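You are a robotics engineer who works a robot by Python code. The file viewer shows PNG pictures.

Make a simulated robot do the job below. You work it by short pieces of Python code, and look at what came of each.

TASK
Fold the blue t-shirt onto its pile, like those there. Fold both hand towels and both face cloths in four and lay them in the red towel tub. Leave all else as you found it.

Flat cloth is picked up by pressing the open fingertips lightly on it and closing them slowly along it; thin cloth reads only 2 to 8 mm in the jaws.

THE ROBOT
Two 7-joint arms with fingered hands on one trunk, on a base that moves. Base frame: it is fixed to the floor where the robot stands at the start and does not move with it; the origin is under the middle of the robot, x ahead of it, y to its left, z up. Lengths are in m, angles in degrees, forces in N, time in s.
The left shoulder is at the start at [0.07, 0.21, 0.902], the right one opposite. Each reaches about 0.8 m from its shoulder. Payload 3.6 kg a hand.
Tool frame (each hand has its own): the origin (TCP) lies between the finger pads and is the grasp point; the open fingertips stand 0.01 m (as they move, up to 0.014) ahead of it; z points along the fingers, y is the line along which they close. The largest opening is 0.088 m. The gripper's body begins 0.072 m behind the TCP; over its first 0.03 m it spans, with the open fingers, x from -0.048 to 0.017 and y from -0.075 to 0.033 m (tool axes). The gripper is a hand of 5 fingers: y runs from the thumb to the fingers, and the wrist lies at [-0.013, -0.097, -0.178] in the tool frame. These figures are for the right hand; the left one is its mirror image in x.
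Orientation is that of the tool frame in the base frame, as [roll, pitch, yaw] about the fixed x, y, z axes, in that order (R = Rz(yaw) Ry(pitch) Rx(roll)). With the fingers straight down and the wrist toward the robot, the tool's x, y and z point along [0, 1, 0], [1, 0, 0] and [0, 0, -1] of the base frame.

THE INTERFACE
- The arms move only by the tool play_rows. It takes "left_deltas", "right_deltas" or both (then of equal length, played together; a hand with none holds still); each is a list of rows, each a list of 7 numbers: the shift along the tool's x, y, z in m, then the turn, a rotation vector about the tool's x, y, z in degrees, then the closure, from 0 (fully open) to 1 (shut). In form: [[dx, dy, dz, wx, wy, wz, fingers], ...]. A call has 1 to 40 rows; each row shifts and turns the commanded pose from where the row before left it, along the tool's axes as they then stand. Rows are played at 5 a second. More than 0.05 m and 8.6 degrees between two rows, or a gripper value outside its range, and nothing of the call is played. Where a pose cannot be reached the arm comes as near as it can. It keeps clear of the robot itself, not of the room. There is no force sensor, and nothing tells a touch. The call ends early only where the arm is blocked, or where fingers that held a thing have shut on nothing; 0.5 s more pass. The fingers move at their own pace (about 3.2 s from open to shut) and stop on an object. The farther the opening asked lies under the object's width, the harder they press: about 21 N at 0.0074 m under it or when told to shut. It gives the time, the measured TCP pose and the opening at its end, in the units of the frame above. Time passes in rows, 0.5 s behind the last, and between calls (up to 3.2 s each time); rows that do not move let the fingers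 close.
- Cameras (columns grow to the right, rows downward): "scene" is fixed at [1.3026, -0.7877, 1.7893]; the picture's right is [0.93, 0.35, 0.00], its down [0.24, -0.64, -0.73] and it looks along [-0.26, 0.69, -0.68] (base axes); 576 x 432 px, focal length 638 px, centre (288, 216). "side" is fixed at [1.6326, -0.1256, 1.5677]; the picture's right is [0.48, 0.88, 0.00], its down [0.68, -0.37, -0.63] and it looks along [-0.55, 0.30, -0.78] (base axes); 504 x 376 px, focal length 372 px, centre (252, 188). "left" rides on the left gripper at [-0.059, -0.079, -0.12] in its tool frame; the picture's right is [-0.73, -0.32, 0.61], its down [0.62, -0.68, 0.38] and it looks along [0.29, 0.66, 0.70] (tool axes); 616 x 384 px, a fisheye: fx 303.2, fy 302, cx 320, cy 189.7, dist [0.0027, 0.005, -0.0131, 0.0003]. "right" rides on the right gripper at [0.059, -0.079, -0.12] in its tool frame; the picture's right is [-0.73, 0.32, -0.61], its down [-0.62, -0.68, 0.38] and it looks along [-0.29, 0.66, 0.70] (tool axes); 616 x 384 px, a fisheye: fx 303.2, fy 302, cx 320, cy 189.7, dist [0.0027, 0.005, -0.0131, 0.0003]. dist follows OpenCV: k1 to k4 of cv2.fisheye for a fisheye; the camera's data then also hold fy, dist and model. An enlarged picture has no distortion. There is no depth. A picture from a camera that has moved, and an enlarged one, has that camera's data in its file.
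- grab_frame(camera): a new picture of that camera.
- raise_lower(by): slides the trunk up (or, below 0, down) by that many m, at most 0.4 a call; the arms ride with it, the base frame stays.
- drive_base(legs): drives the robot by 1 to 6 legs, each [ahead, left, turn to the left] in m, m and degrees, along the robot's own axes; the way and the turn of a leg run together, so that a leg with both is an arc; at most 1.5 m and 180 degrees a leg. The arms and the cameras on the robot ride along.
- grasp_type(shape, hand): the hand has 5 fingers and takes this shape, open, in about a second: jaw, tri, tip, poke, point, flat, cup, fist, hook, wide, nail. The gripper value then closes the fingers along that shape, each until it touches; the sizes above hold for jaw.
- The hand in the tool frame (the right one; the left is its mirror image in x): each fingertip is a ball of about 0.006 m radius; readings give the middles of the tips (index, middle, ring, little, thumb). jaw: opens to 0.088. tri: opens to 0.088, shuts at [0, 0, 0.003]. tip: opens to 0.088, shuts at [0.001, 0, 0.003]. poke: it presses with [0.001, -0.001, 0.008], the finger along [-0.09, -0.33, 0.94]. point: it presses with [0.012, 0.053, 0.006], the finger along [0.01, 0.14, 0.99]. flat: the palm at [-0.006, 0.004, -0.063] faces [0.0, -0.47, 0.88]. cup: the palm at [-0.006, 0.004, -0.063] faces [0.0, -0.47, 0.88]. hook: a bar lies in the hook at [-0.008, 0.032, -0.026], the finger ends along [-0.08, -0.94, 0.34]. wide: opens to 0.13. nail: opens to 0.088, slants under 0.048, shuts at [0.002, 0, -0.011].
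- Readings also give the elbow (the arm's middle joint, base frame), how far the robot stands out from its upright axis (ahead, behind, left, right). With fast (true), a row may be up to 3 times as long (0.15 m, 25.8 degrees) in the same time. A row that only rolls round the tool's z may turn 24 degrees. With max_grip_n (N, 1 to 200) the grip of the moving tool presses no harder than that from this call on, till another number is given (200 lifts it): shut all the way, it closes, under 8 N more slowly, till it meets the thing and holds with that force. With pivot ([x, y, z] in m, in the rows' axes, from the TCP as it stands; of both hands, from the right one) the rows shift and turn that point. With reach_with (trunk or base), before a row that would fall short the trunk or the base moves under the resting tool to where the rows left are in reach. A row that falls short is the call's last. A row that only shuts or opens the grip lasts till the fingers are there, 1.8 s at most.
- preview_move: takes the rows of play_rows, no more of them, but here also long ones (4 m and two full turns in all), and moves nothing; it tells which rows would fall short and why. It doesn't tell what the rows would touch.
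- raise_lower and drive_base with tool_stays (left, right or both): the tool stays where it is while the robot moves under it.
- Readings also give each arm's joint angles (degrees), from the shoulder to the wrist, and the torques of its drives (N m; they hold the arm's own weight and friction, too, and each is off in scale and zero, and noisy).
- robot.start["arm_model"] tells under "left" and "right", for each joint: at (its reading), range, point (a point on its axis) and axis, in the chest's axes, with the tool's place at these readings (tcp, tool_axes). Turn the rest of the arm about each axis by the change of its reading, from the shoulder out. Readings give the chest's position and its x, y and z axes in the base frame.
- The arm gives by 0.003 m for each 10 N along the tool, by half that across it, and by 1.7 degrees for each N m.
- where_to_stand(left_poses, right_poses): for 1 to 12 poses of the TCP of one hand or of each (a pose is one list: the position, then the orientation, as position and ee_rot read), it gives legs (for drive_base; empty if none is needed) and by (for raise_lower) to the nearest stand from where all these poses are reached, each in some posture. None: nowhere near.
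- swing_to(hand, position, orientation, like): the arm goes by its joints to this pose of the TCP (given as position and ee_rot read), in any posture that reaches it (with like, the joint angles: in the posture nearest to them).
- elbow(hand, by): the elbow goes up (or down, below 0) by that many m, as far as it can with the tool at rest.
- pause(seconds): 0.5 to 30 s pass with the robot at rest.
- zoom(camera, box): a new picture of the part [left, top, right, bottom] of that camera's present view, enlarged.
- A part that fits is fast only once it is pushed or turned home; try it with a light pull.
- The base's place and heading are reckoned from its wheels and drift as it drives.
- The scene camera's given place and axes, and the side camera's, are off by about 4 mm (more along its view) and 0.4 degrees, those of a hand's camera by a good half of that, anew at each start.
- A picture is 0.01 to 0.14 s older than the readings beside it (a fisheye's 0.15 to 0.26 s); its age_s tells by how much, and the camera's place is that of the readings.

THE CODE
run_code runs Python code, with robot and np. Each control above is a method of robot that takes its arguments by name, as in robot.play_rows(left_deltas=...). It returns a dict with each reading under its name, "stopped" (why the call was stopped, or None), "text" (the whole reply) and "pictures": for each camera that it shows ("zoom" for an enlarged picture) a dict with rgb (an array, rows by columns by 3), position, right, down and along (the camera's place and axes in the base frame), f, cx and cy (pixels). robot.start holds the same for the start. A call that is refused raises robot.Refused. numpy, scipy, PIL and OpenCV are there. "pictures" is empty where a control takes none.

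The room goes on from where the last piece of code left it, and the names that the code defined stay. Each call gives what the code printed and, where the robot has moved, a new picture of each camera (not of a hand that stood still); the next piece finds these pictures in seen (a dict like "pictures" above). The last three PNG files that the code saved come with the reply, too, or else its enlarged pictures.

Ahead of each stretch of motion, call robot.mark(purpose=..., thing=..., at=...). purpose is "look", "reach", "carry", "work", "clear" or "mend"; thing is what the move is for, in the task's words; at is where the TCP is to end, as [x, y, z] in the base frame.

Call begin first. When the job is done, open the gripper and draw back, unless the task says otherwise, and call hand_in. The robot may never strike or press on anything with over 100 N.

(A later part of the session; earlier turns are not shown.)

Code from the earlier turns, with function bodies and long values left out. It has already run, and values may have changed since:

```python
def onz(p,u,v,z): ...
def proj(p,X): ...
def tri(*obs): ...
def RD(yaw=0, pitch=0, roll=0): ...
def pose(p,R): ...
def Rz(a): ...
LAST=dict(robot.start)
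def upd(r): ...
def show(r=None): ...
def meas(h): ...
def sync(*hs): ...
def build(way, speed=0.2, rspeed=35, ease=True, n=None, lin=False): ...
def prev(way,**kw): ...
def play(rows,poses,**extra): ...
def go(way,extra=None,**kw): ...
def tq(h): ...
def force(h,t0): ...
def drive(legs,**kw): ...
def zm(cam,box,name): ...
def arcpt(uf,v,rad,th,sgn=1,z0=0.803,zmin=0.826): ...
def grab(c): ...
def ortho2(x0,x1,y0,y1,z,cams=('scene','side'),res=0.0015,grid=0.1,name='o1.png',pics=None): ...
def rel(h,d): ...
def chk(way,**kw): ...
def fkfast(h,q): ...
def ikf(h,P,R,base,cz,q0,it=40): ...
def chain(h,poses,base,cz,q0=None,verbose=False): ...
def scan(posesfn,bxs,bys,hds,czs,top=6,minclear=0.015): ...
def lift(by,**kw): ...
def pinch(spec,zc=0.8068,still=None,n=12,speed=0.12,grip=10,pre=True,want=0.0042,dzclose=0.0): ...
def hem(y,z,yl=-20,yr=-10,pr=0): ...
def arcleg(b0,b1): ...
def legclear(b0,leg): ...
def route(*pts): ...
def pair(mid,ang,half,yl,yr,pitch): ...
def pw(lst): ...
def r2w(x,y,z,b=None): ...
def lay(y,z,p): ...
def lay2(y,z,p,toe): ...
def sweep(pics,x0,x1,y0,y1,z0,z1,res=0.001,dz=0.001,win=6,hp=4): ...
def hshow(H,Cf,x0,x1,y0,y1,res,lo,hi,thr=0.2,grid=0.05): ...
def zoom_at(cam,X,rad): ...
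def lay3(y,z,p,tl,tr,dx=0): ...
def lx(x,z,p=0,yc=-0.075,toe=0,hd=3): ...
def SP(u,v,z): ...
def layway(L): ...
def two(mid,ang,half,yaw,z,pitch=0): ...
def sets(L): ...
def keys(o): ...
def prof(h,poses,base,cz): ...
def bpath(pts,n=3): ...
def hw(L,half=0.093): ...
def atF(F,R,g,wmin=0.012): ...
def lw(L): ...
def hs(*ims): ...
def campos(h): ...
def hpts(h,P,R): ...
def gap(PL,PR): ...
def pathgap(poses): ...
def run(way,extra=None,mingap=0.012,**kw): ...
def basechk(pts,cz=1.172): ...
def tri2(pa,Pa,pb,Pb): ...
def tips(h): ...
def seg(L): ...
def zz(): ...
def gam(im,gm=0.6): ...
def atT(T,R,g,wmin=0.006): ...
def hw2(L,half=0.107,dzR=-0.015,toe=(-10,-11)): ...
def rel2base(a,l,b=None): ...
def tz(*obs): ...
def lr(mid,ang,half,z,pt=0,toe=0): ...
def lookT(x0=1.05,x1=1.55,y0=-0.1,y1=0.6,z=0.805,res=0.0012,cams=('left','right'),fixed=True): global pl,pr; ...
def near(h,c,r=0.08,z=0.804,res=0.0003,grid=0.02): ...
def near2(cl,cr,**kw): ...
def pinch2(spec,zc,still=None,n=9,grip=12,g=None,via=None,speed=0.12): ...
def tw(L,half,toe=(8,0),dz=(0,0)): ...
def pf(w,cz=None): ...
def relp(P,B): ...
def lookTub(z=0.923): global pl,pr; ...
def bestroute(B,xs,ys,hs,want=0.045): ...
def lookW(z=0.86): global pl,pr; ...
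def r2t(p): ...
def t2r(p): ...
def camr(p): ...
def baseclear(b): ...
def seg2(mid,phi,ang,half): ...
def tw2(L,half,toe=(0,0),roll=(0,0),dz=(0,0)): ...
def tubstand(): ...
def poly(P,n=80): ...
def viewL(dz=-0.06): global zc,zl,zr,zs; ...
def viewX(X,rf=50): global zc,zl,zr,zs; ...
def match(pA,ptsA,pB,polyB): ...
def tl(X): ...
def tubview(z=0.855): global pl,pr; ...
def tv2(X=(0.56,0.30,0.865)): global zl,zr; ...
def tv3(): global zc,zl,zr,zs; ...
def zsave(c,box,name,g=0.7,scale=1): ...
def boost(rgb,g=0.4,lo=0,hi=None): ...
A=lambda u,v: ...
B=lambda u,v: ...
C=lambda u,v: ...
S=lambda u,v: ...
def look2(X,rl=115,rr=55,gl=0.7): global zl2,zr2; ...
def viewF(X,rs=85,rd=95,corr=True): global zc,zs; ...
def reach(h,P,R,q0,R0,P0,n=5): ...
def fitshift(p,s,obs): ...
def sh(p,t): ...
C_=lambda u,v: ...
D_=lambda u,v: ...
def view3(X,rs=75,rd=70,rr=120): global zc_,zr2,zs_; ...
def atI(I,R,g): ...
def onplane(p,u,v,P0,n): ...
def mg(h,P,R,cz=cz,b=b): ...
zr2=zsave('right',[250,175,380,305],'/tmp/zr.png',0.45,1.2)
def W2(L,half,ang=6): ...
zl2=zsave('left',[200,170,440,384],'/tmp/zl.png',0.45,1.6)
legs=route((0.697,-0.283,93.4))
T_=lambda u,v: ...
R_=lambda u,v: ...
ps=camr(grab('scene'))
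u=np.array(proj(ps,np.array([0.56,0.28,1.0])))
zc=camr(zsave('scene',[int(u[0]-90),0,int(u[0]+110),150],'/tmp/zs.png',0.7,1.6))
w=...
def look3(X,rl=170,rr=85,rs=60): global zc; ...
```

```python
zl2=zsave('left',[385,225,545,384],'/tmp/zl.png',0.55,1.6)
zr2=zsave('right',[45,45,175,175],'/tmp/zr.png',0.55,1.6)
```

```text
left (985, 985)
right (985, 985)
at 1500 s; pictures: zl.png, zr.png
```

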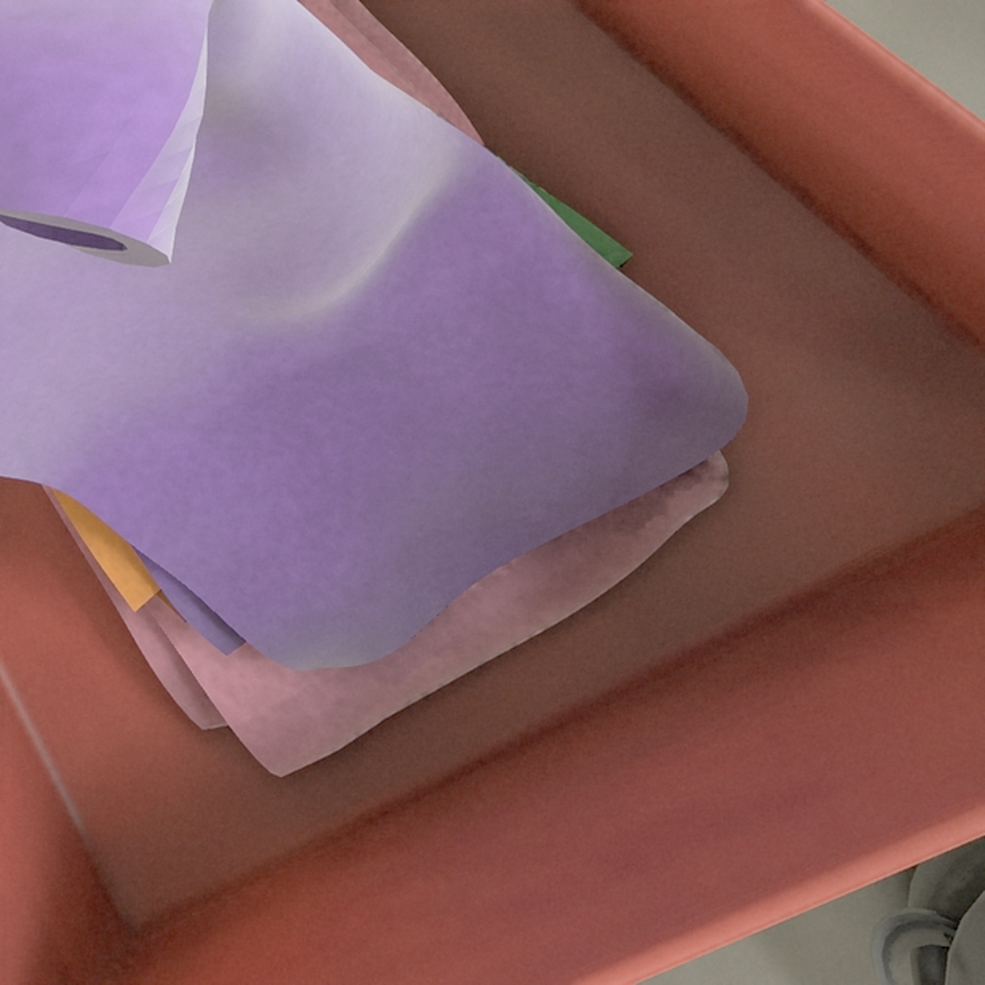

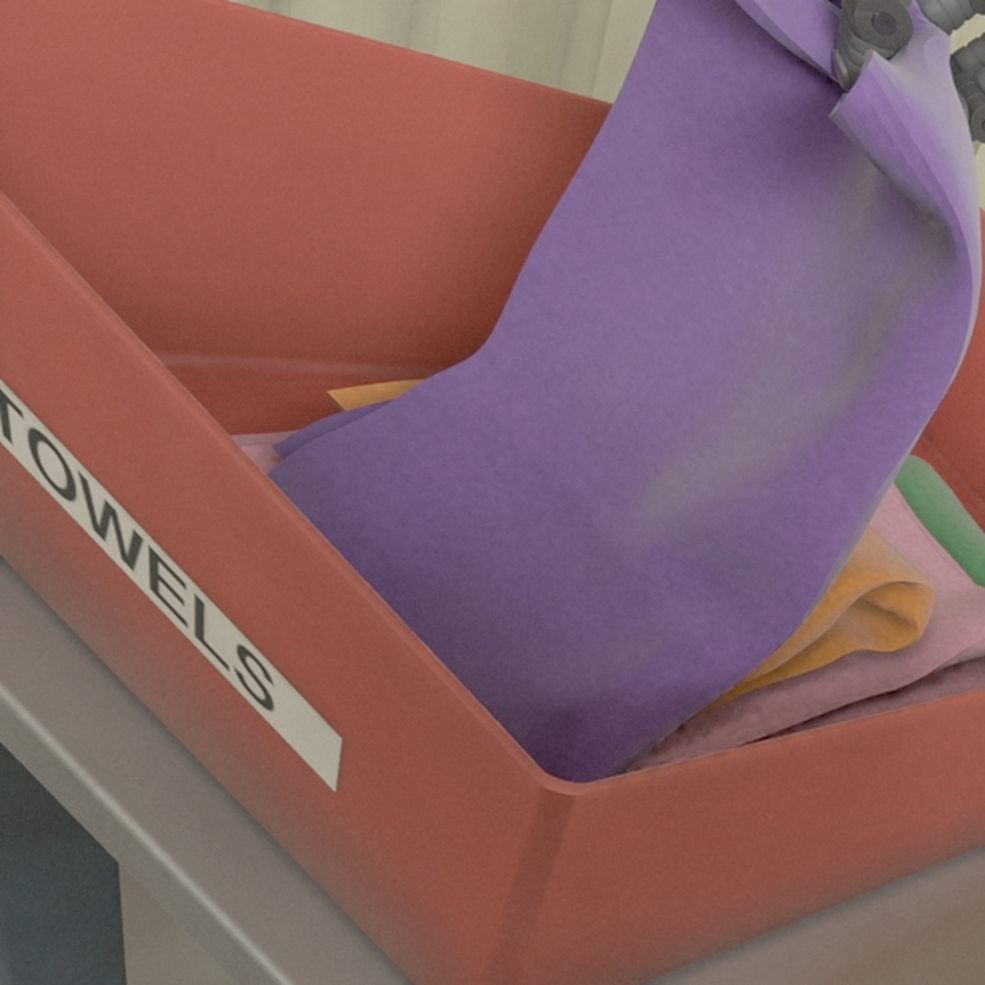

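```python
T_=lambda u,v:(zl2,u/1.6,v/1.6); R_=lambda u,v:(zr2,u/1.6,v/1.6)
print('c lower',tri(T_(228,656),R_(272,446)),'o NL',tri(T_(136,611),R_(328,391)))
print('end',[np.round(onz(zl2,u/1.6,v/1.6,0.862),3) for u,v in [(300,668),(400,650),(500,568),(620,503),(735,435)]])
robot.mark(purpose='work',thing='purple face cloth',at=[0.545,0.425,0.985])
w={'left':[(np.array([0.545,0.39,1.01]),RD(90,-10),1.0),(np.array([0.544,0.425,0.985]),RD(91,-10),1.0)]}
pf(w); run(w,speed=0.06)
show(); print(LAST['left_fingertips'])
look3(np.array([0.545,0.32,0.90]),rl=130,rr=70)
```

```text
c lower (array([0.4912, 0.2453, 0.8522]), [0.0015, 0.0015]) o NL (array([0.481 , 0.2624, 0.8634]), [0.0015, 0.0015])
end [array([0.509, 0.239, 0.862]), array([0.53 , 0.233, 0.862]), array([0.558, 0.237, 0.862]), array([0.586, 0.237, 0.862]), array([0.612, 0.237, 0.862])]
{'left': [22, 4]}
t 1503.5 err mm {'left': [0.1, 0.4, 0.9]} w 0.0074 0.0507
left [0.5441, 0.4254, 0.9859] [-170.1, -0.1, -179.2] w 0.0074 q [93.7, 6.2, -102.8, 31.5, 91.5, -61.5, 24.5] elb [0.456, 0.074, 1.19]
right [0.8414, 0.1844, 1.0797] [166.2, 0.2, -164.4] w 0.0507 q [124.5, 65.7, -114.8, 139.5, -124.3, 62.4, -106.7] elb [1.161, -0.055, 1.252]
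base [0.7012, -0.2893, 93.7] chest [0.6972, -0.2842, 1.1768] t 1503.5 stopped None
[[-0.0053, 0.0088, 0.0024], [0.0087, 0.0103, 0.0034], [0.023, 0.005, -0.0002], [0.0349, 0.0057, -0.0105], [0.0047, -0.0078, 0.0018]]
left (985, 985)
right (985, 985)
scene (921, 691)
at 1503 s; pictures: scene, left, side, zl.png, zr.png, zs.png
```

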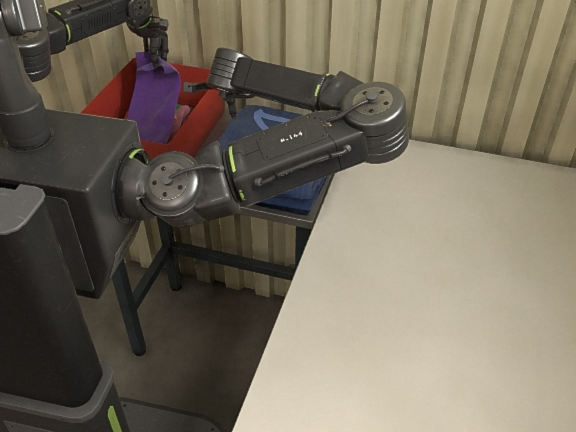

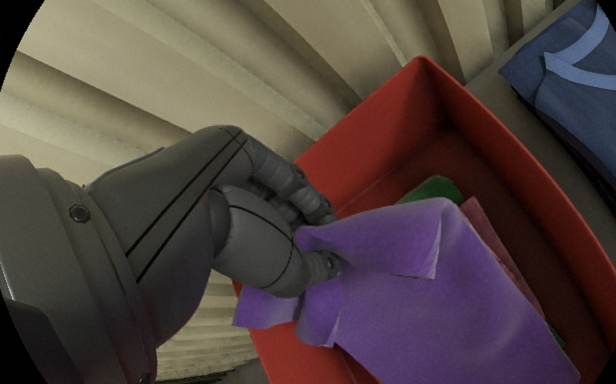

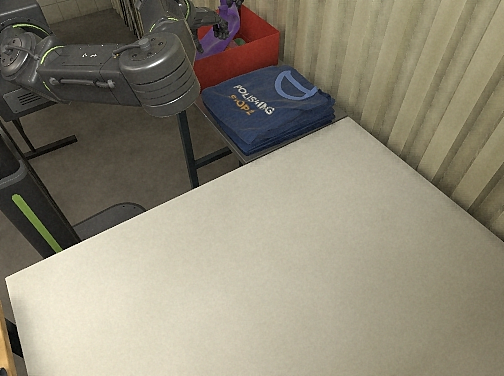

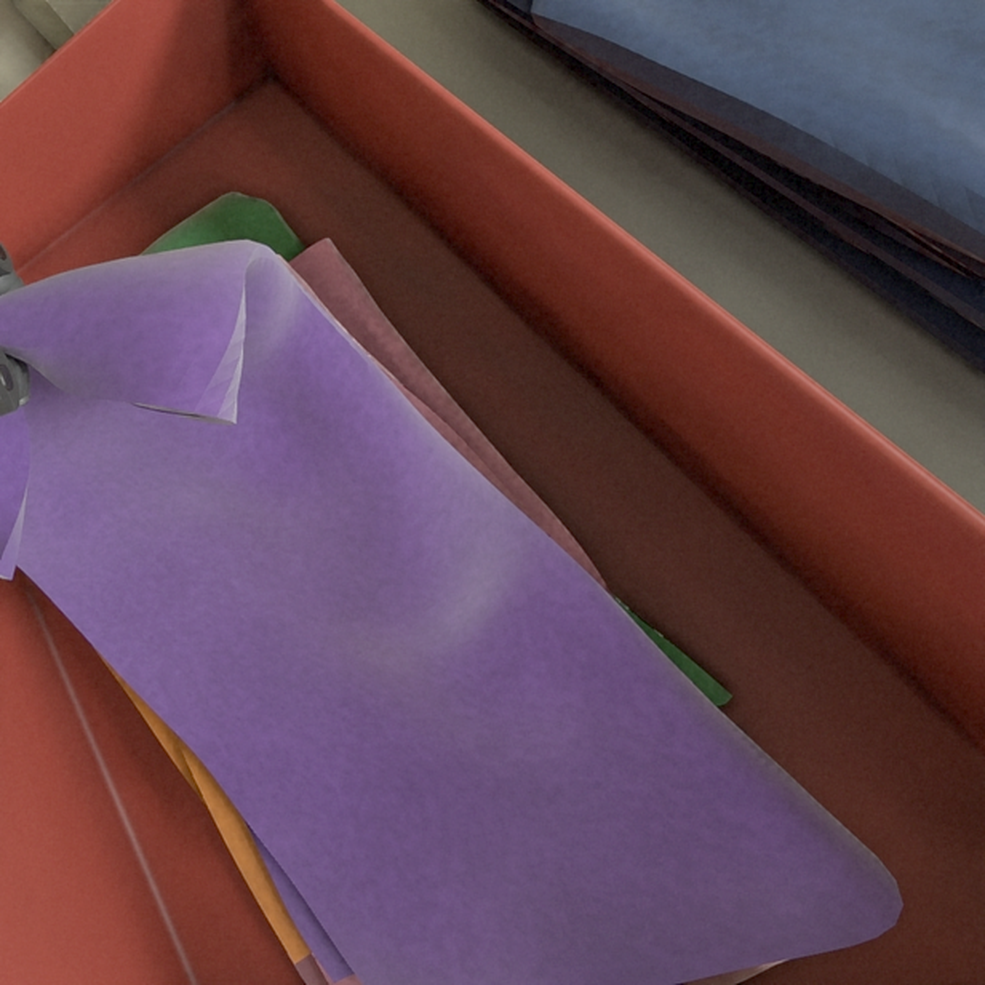

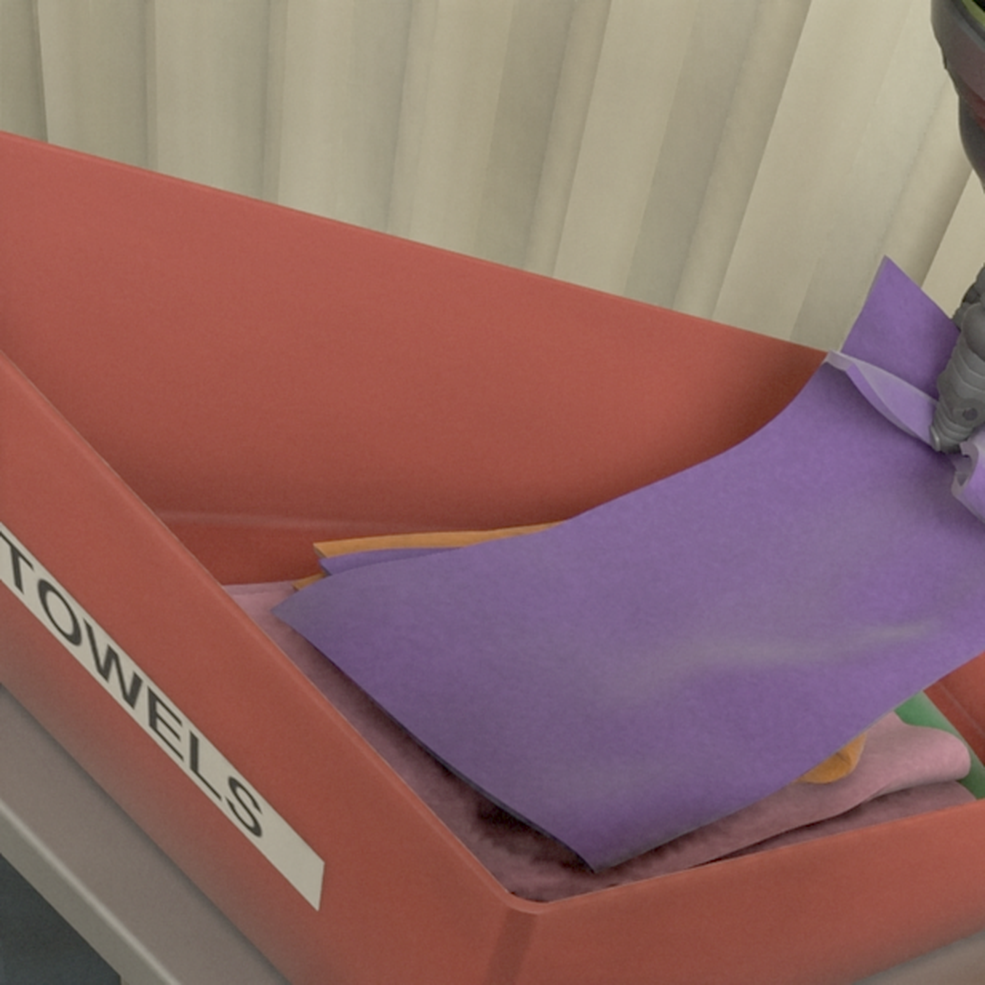

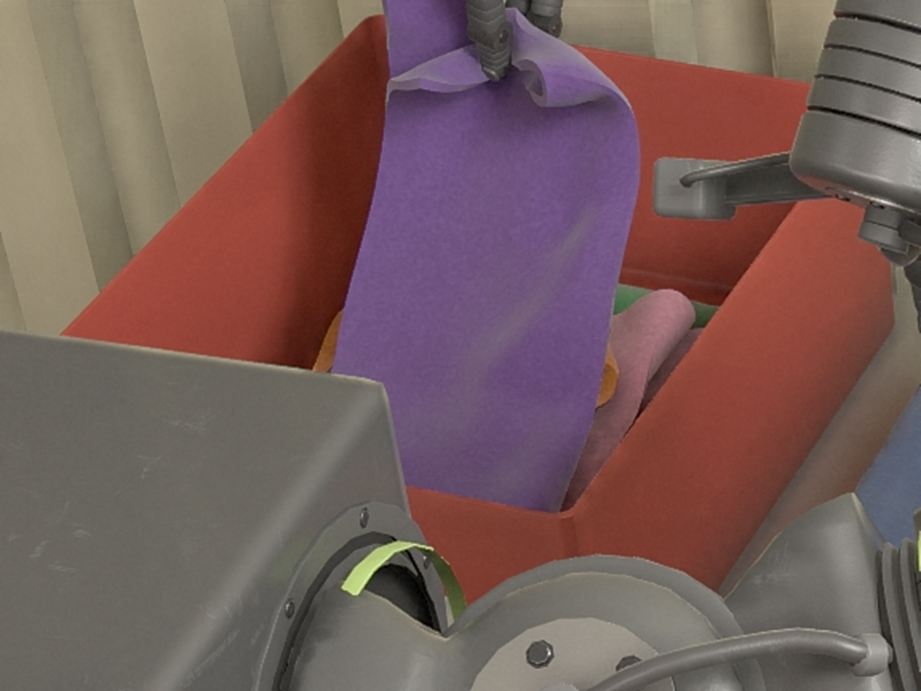

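```python
T_=lambda u,v:(zl2,u/1.6,v/1.6); R_=lambda u,v:(zr2,u/1.6,v/1.6)
print('c lower',tri(T_(337,980),R_(321,559)),'tube end',tri(T_(902,905),R_(598,866)))
print('c upper',[np.round(onz(zr2,271/1.6,609/1.6,z),3) for z in (0.862,0.87,0.878)])
print('end edge',[np.round(onz(zr2,u/1.6,v/1.6,0.875),3) for u,v in [(350,680),(430,750),(520,812)]])
match(zl2,[(u/1.6,v/1.6) for u,v in [(300,915),(250,830),(200,765),(140,700),(80,635)]],zr2,[(u/1.6,v/1.6) for u,v in [(271,609),(330,573),(440,552),(560,521),(660,478),(750,438),(800,395),(828,355)]])
print('held corners',tri(T_(6,578),R_(829,355)))
pl=grab('left'); print('outer corner',tri((pl,233,325),R_(885,257)))
```

```text
c lower (array([0.4921, 0.2586, 0.8677]), [0.0019, 0.0019]) tube end (array([0.6209, 0.2527, 0.8737]), [0.0018, 0.0018])
c upper [array([0.505, 0.239, 0.862]), array([0.513, 0.235, 0.87 ]), array([0.52 , 0.23 , 0.878])]
end edge [array([0.545, 0.235, 0.875]), array([0.573, 0.238, 0.875]), array([0.599, 0.246, 0.875])]
(187.5, 571.875) [0.497 0.278 0.878] [0.0, 0.0] [261. 348.]
(156.25, 518.75) [0.506 0.305 0.902] [0.0, 0.0] [338. 329.]
(125.0, 478.125) [0.516 0.328 0.933] [0.0, 0.0] [408. 301.]
(87.5, 437.5) [0.52  0.347 0.954] [0.0, 0.0] [456. 279.]
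(50.0, 396.875) [0.51  0.364 0.95 ] [0.0006, 0.0006] [468. 274.]
held corners (array([0.5176, 0.3785, 0.9911]), [0.0045, 0.0045])
outer corner (array([0.4935, 0.4066, 1.0207]), [0.0018, 0.0018])
at 1503 s; pictures: none, as the robot has not moved
```

```python
robot.mark(purpose='work',thing='purple face cloth',at=[0.557,0.284,0.908])
w={'left':[(np.array([0.547,0.38,0.985]),RD(92,0),1.0),(np.array([0.552,0.33,0.965]),RD(93,10),1.0),(np.array([0.556,0.297,0.933]),RD(94,17),1.0),(np.array([0.557,0.284,0.910]),RD(94,19),1.0)]}
pf(w); run(w,speed=0.06)
show(); print(LAST['left_fingertips'])
look3(np.array([0.55,0.30,0.895]),rl=150,rr=65)
```

```text
{'left': [28, 26, 19, 16]}
t 1508.0 err mm {'left': [-0.6, 0.1, 0.8]} w 0.0047 0.0507
left [0.5564, 0.2841, 0.9108] [161.2, -0.1, -176.2] w 0.0047 q [96.4, 32.5, -122.1, 109.6, 21.6, -64.1, 108.4] elb [0.319, 0.029, 1.191]
right [0.841, 0.1843, 1.0798] [166.2, 0.2, -164.4] w 0.0507 q [124.5, 65.6, -114.8, 139.4, -124.2, 62.3, -106.8] elb [1.16, -0.055, 1.252]
base [0.7012, -0.2893, 93.7] chest [0.6968, -0.2848, 1.1763] t 1508.0 stopped None
[[-0.0054, 0.0082, 0.0023], [0.0086, 0.0105, 0.0037], [0.0235, 0.0039, -0.0001], [0.0354, 0.0056, -0.0103], [0.005, -0.0067, 0.001]]
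left (985, 985)
right (985, 985)
scene (921, 691)
at 1508 s; pictures: scene, left, side, zl.png, zr.png, zs.png
```

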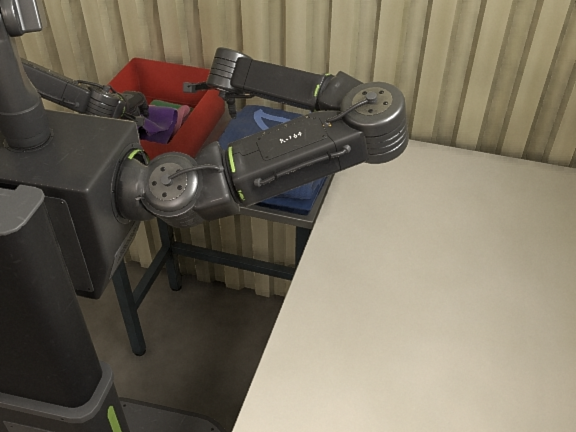

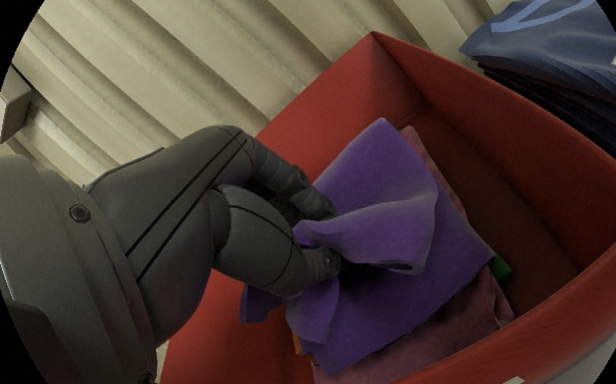

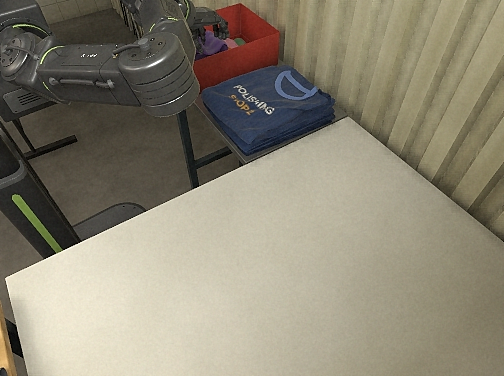

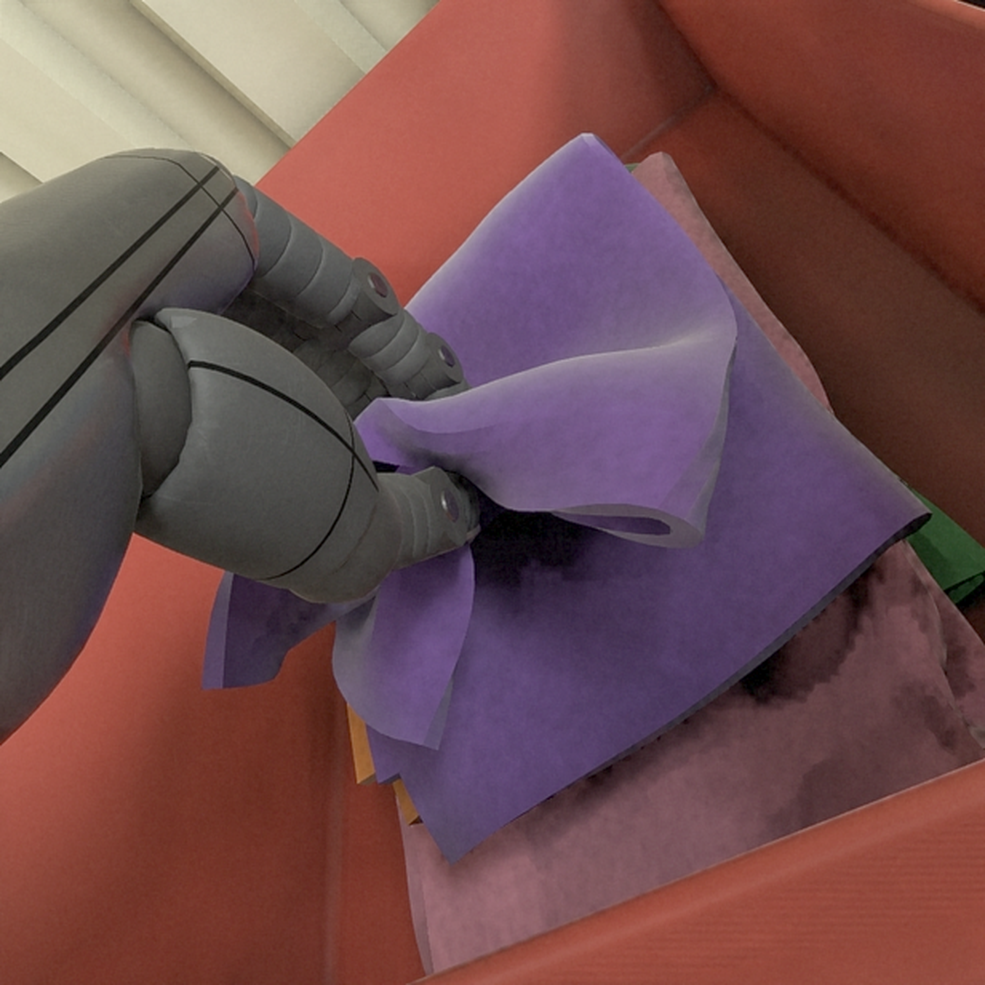

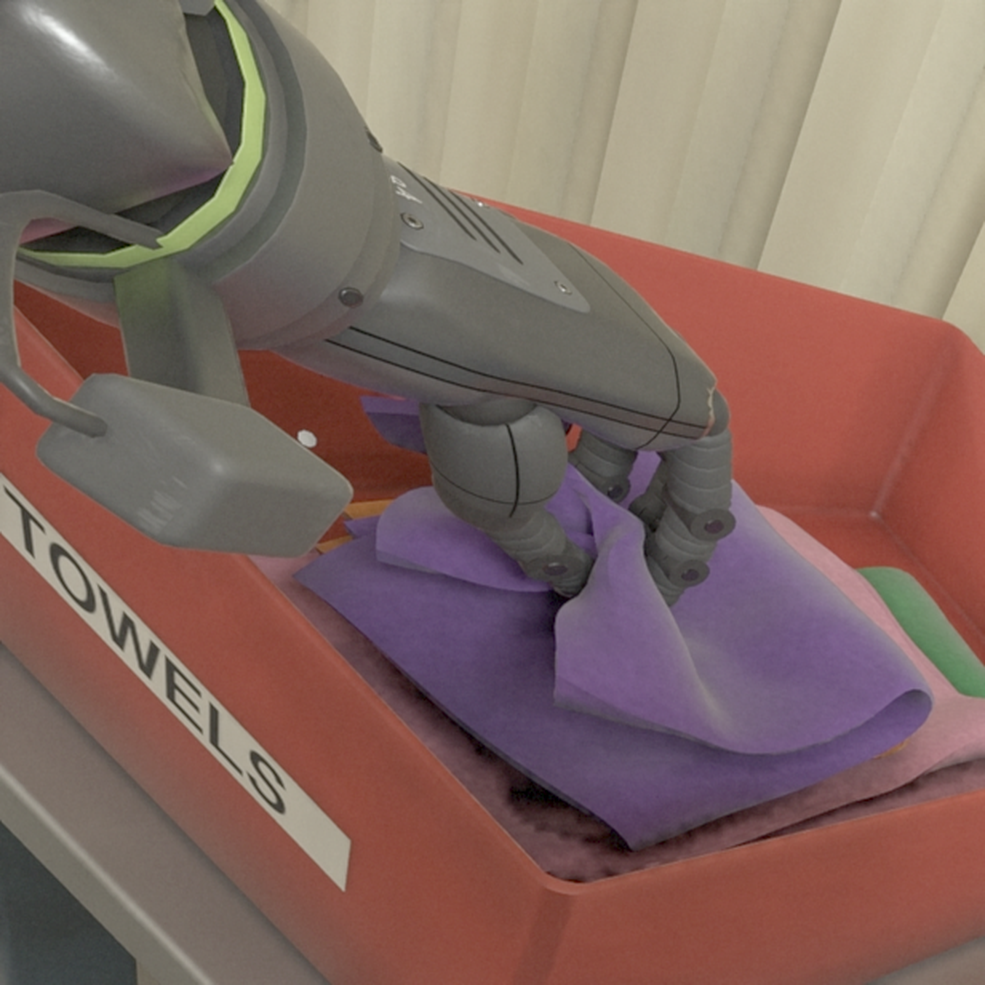

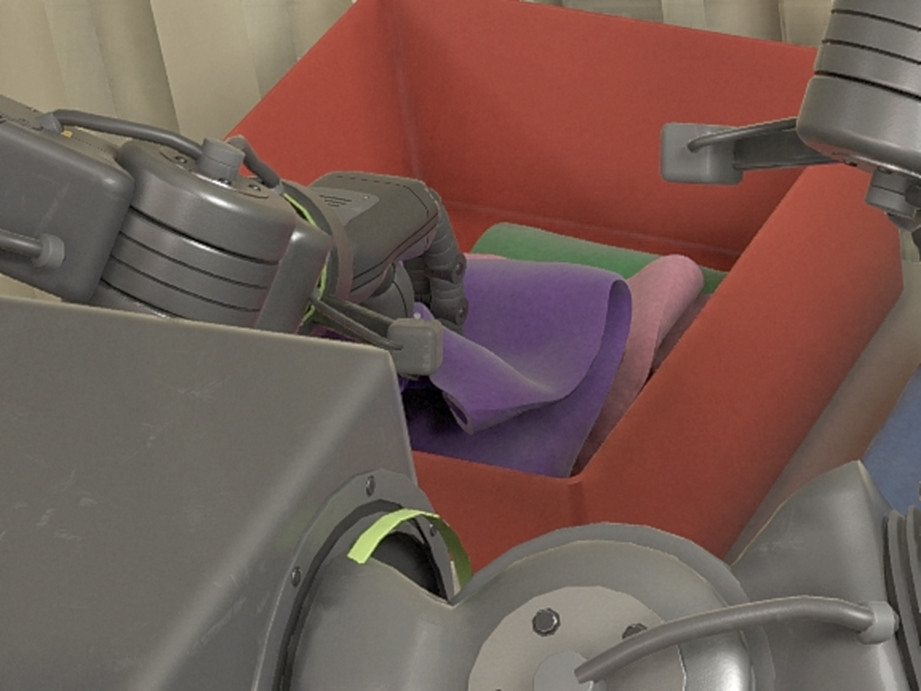

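```python
for n,obs in {'tube top':[T_(698,545),R_(555,703)],'inner corner':[T_(437,749),R_(377,560)],'outer corner':[T_(203,688),R_(362,398)],'spine R':[T_(587,135),R_(930,698)],'tube low':[T_(932,514),R_(635,848)],'c3':[T_(452,862),R_(292,576)],'c4':[T_(377,783),R_(343,522)]}.items():
    X,e=tri(*obs); print(n,np.round(X,3),e)
match(zl2,[(u/1.6,v/1.6) for u,v in [(630,175),(680,230),(720,280),(737,330),(728,420)]],zr2,[(u/1.6,v/1.6) for u,v in [(925,692),(890,700),(850,728),(800,750),(750,753),(700,744),(640,725),(580,710),(555,703)]])
print('spine',[np.round(onz(zl2,u/1.6,v/1.6,0.905),3) for u,v in [(540,168),(480,225),(420,290)]])
```

```text
tube top [0.597 0.241 0.91 ] [0.0004, 0.0004]
inner corner [0.559 0.224 0.923] [0.0009, 0.0009]
outer corner [0.524 0.241 0.939] [0.002, 0.002]
spine R [0.615 0.348 0.917] [0.0008, 0.0008]
tube low [0.623 0.253 0.872] [0.0004, 0.0004]
c3 [0.518 0.234 0.874] [0.0022, 0.0022]
c4 [0.566 0.212 0.941] [0.0005, 0.0005]
(393.75, 109.375) [0.618 0.323 0.916] [0.0002, 0.0002] [546. 445.]
(425.0, 143.75) [0.619 0.309 0.907] [0.0001, 0.0001] [520. 460.]
(450.0, 175.0) [0.619 0.293 0.904] [0.0001, 0.0001] [489. 469.]
(460.625, 206.25) [0.617 0.278 0.905] [0.0001, 0.0001] [458. 469.]
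(455.0, 262.5) [0.609 0.258 0.909] [0.0, 0.0] [406. 455.]
spine [array([0.598, 0.379, 0.905]), array([0.575, 0.375, 0.905]), array([0.55 , 0.367, 0.905])]
at 1508 s; pictures: none, as the robot has not moved
```

```python
robot.mark(purpose='clear',thing='purple face cloth',at=[0.553,0.29,1.0])
w={'left':[(np.array([0.557,0.283,0.915]),RD(94,14),0.55),(np.array([0.557,0.280,0.935]),RD(94,8),0.3),(np.array([0.553,0.29,1.0]),RD(92,0),0.3)]}
pf(w); run(w,speed=0.08)
show()
look3(np.array([0.55,0.30,0.895]),rl=125,rr=60,rs=45)
```

```text
{'left': [19, 21, 24]}
t 1512.1 err mm {'left': [-0.7, 0.1, 0.4]} w 0.0612 0.0507
left [0.5523, 0.2901, 1.0004] [-179.9, 0.1, -177.9] w 0.0612 q [111.3, 32.4, -117.7, 100.6, 67.5, -57.2, 76.6] elb [0.322, 0.016, 1.264]
right [0.8411, 0.1844, 1.0797] [166.2, 0.2, -164.4] w 0.0507 q [124.4, 65.7, -114.8, 139.4, -124.3, 62.3, -106.7] elb [1.161, -0.055, 1.252]
base [0.7012, -0.2893, 93.7] chest [0.6969, -0.2847, 1.1769] t 1512.1 stopped None
left (985, 985)
right (985, 985)
scene (921, 691)
at 1512 s; pictures: scene, left, side, zl.png, zr.png, zs.png
```

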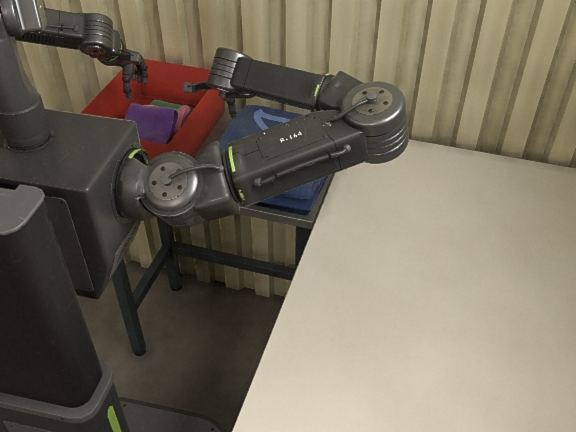

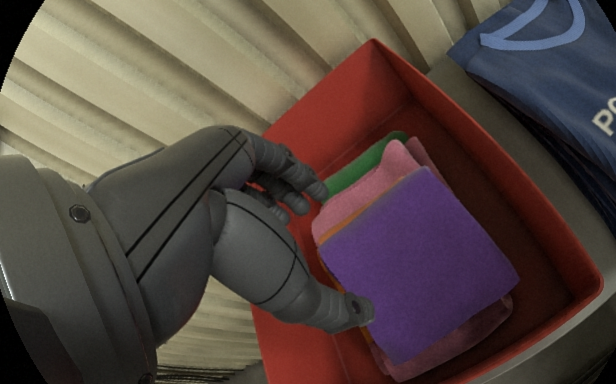

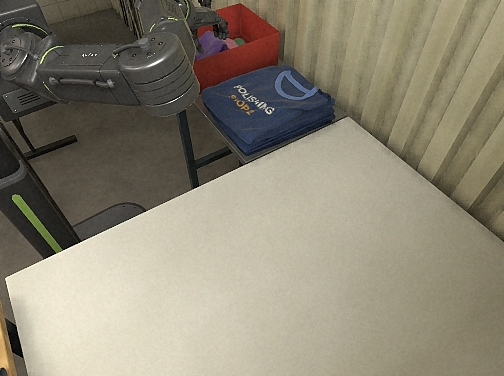

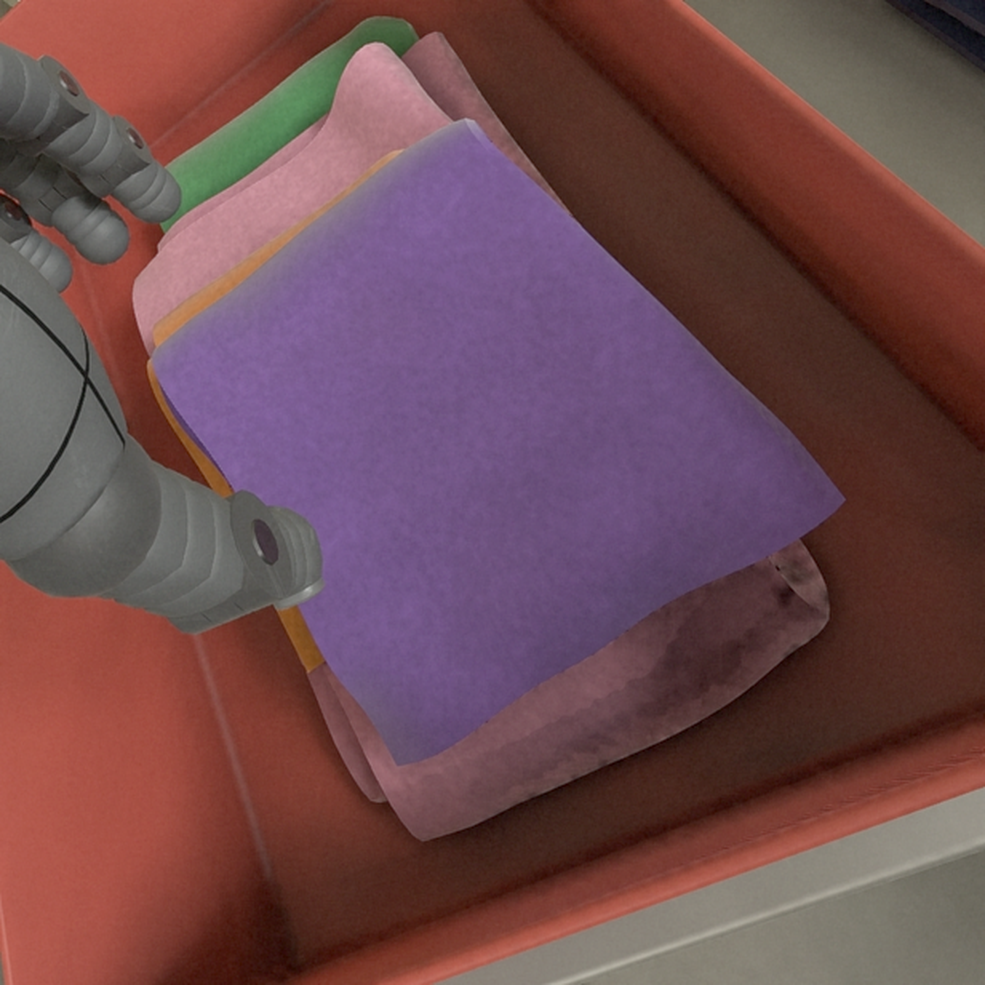

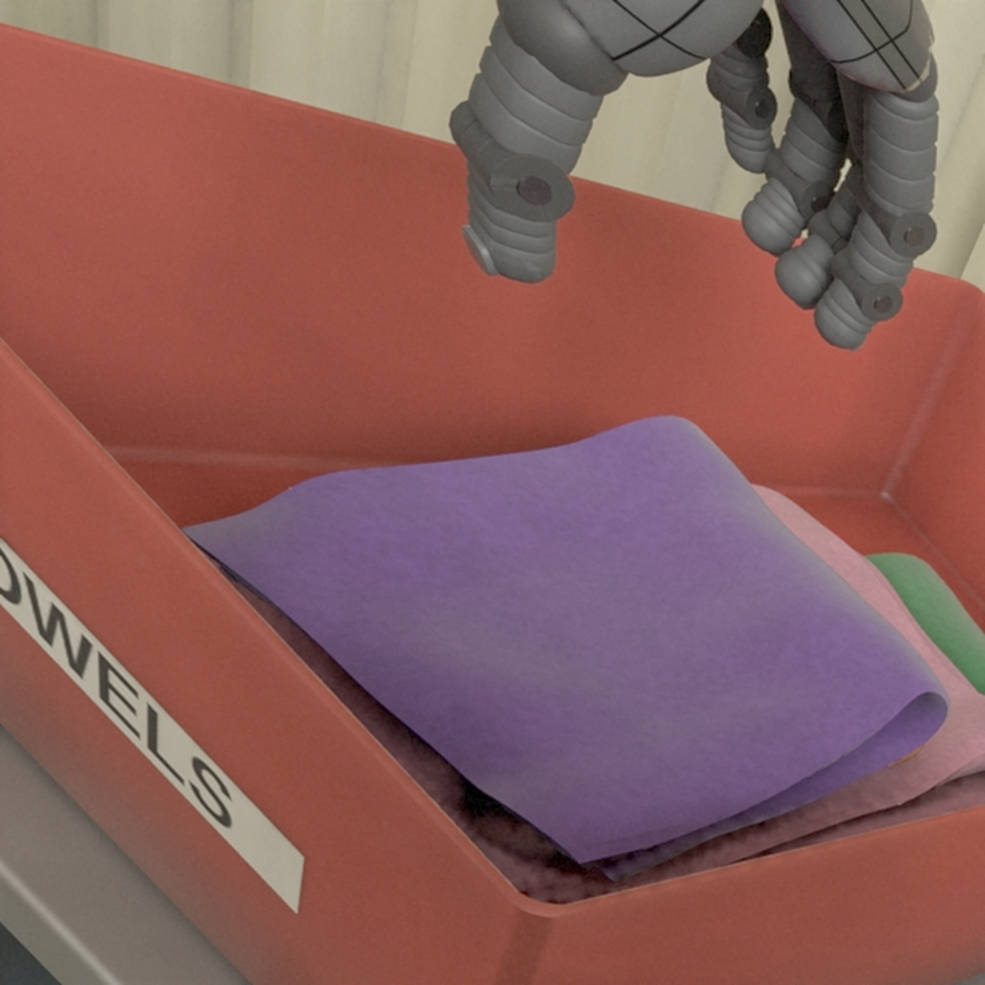

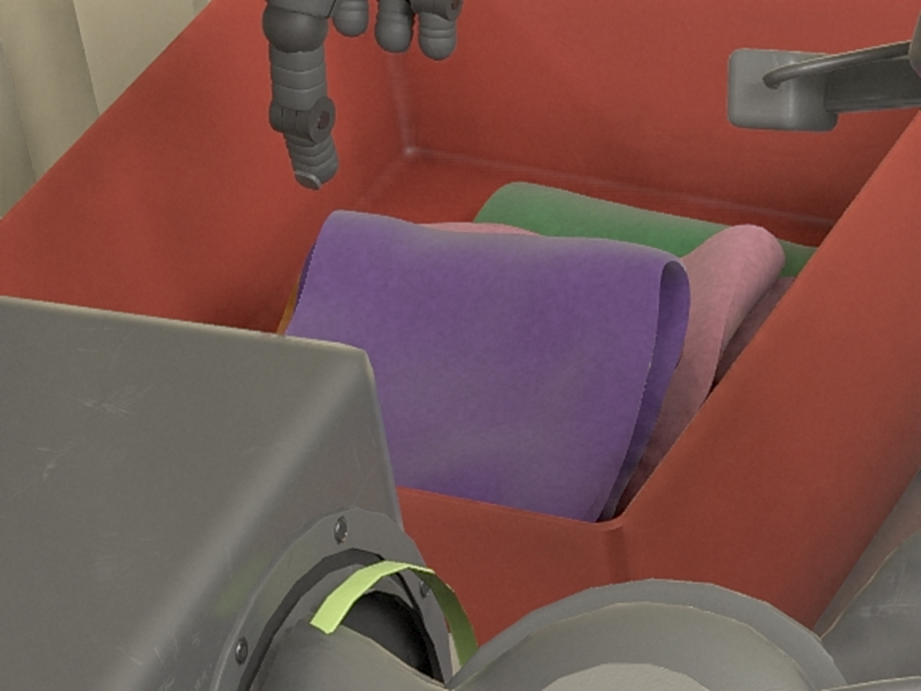

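```python
robot.mark(purpose='clear',thing='purple face cloth',at=[0.36,0.23,1.02])
w={'left':[(np.array([0.36,0.23,1.02]),RD(45,18),0.3)]}
pf(w); run(w,speed=0.13)
show()
pl=grab('left'); u_,v_=proj(pl,np.array([0.53,0.29,0.885])); print(u_,v_)
zl2=zsave('left',[int(u_-80),int(v_-80),int(u_+80),int(v_+80)],'/tmp/zl.png',0.55,1.7)
pr=grab('right'); u_,v_=proj(pr,np.array([0.55,0.33,0.885]))
zr2=zsave('right',[int(u_-85),int(max(0,v_-85)),int(u_+85),int(max(0,v_-85))+170],'/tmp/zr.png',0.6,1.6)
```

```text
{'left': [38]}
t 1515.3 err mm {'left': [-0.8, -0.2, 0.4]} w 0.0612 0.0507
left [0.3592, 0.2298, 1.0204] [161.9, -0.1, 134.8] w 0.0612 q [103.2, 76.0, -108.7, 98.6, 129.6, -37.9, -47.5] elb [0.185, -0.152, 1.191]
right [0.84, 0.1843, 1.08] [166.2, 0.2, -164.3] w 0.0507 q [124.3, 65.6, -114.8, 139.3, -124.4, 62.2, -106.8] elb [1.16, -0.054, 1.252]
base [0.7012, -0.2893, 93.7] chest [0.6958, -0.2855, 1.1769] t 1515.3 stopped None
437.41042794661723 166.61153434867148
left (1047, 1047)
right (985, 985)
at 1515 s; pictures: scene, left, side, zl.png, zr.png
```

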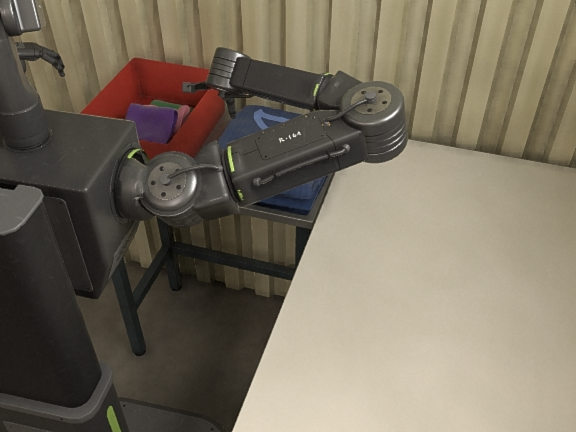

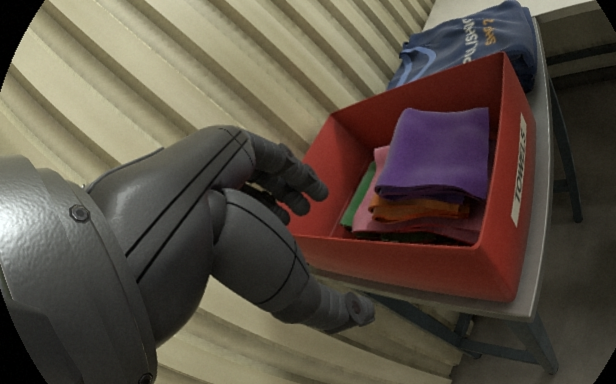

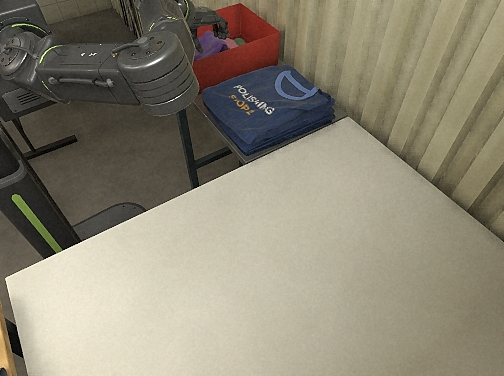

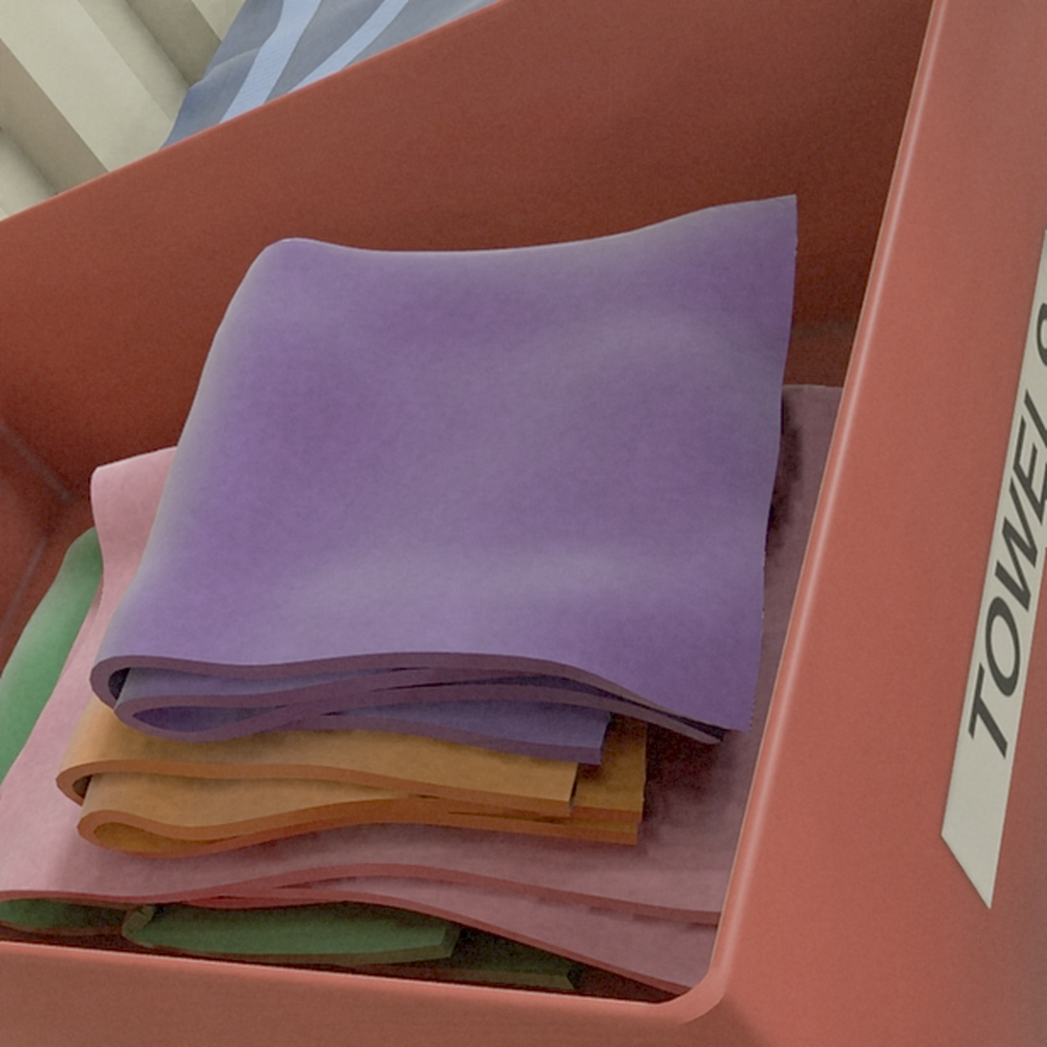

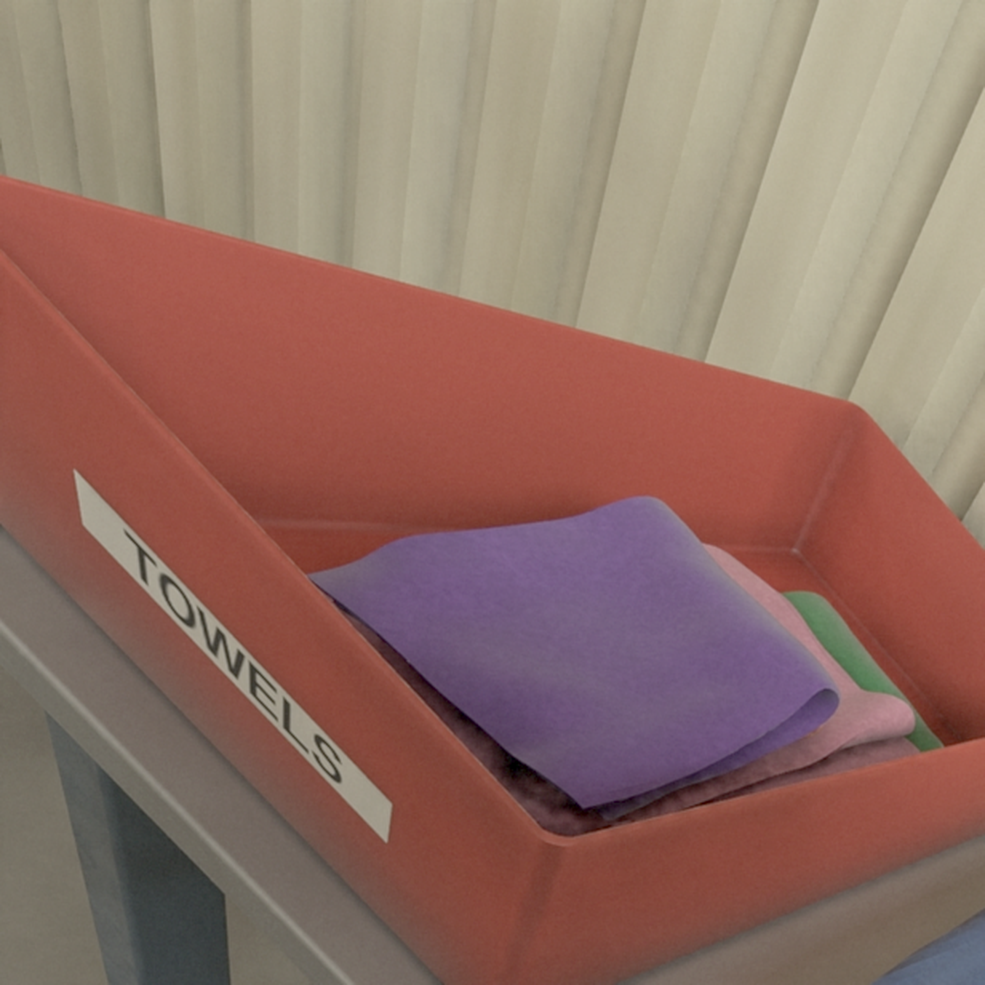

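```python
z6=zsave('left',[335,150,485,270],'/tmp/a.png',0.42,1.8)
z7=zsave('left',[360,205,450,255],'/tmp/b.png',0.35,1.8)
z8=zsave('right',[135,55,205,135],'/tmp/c.png',0.5,1.5)
```

```text
left (1108, 1108)
left (1108, 1108)
right (924, 924)
at 1515 s; pictures: a.png, b.png, c.png
```

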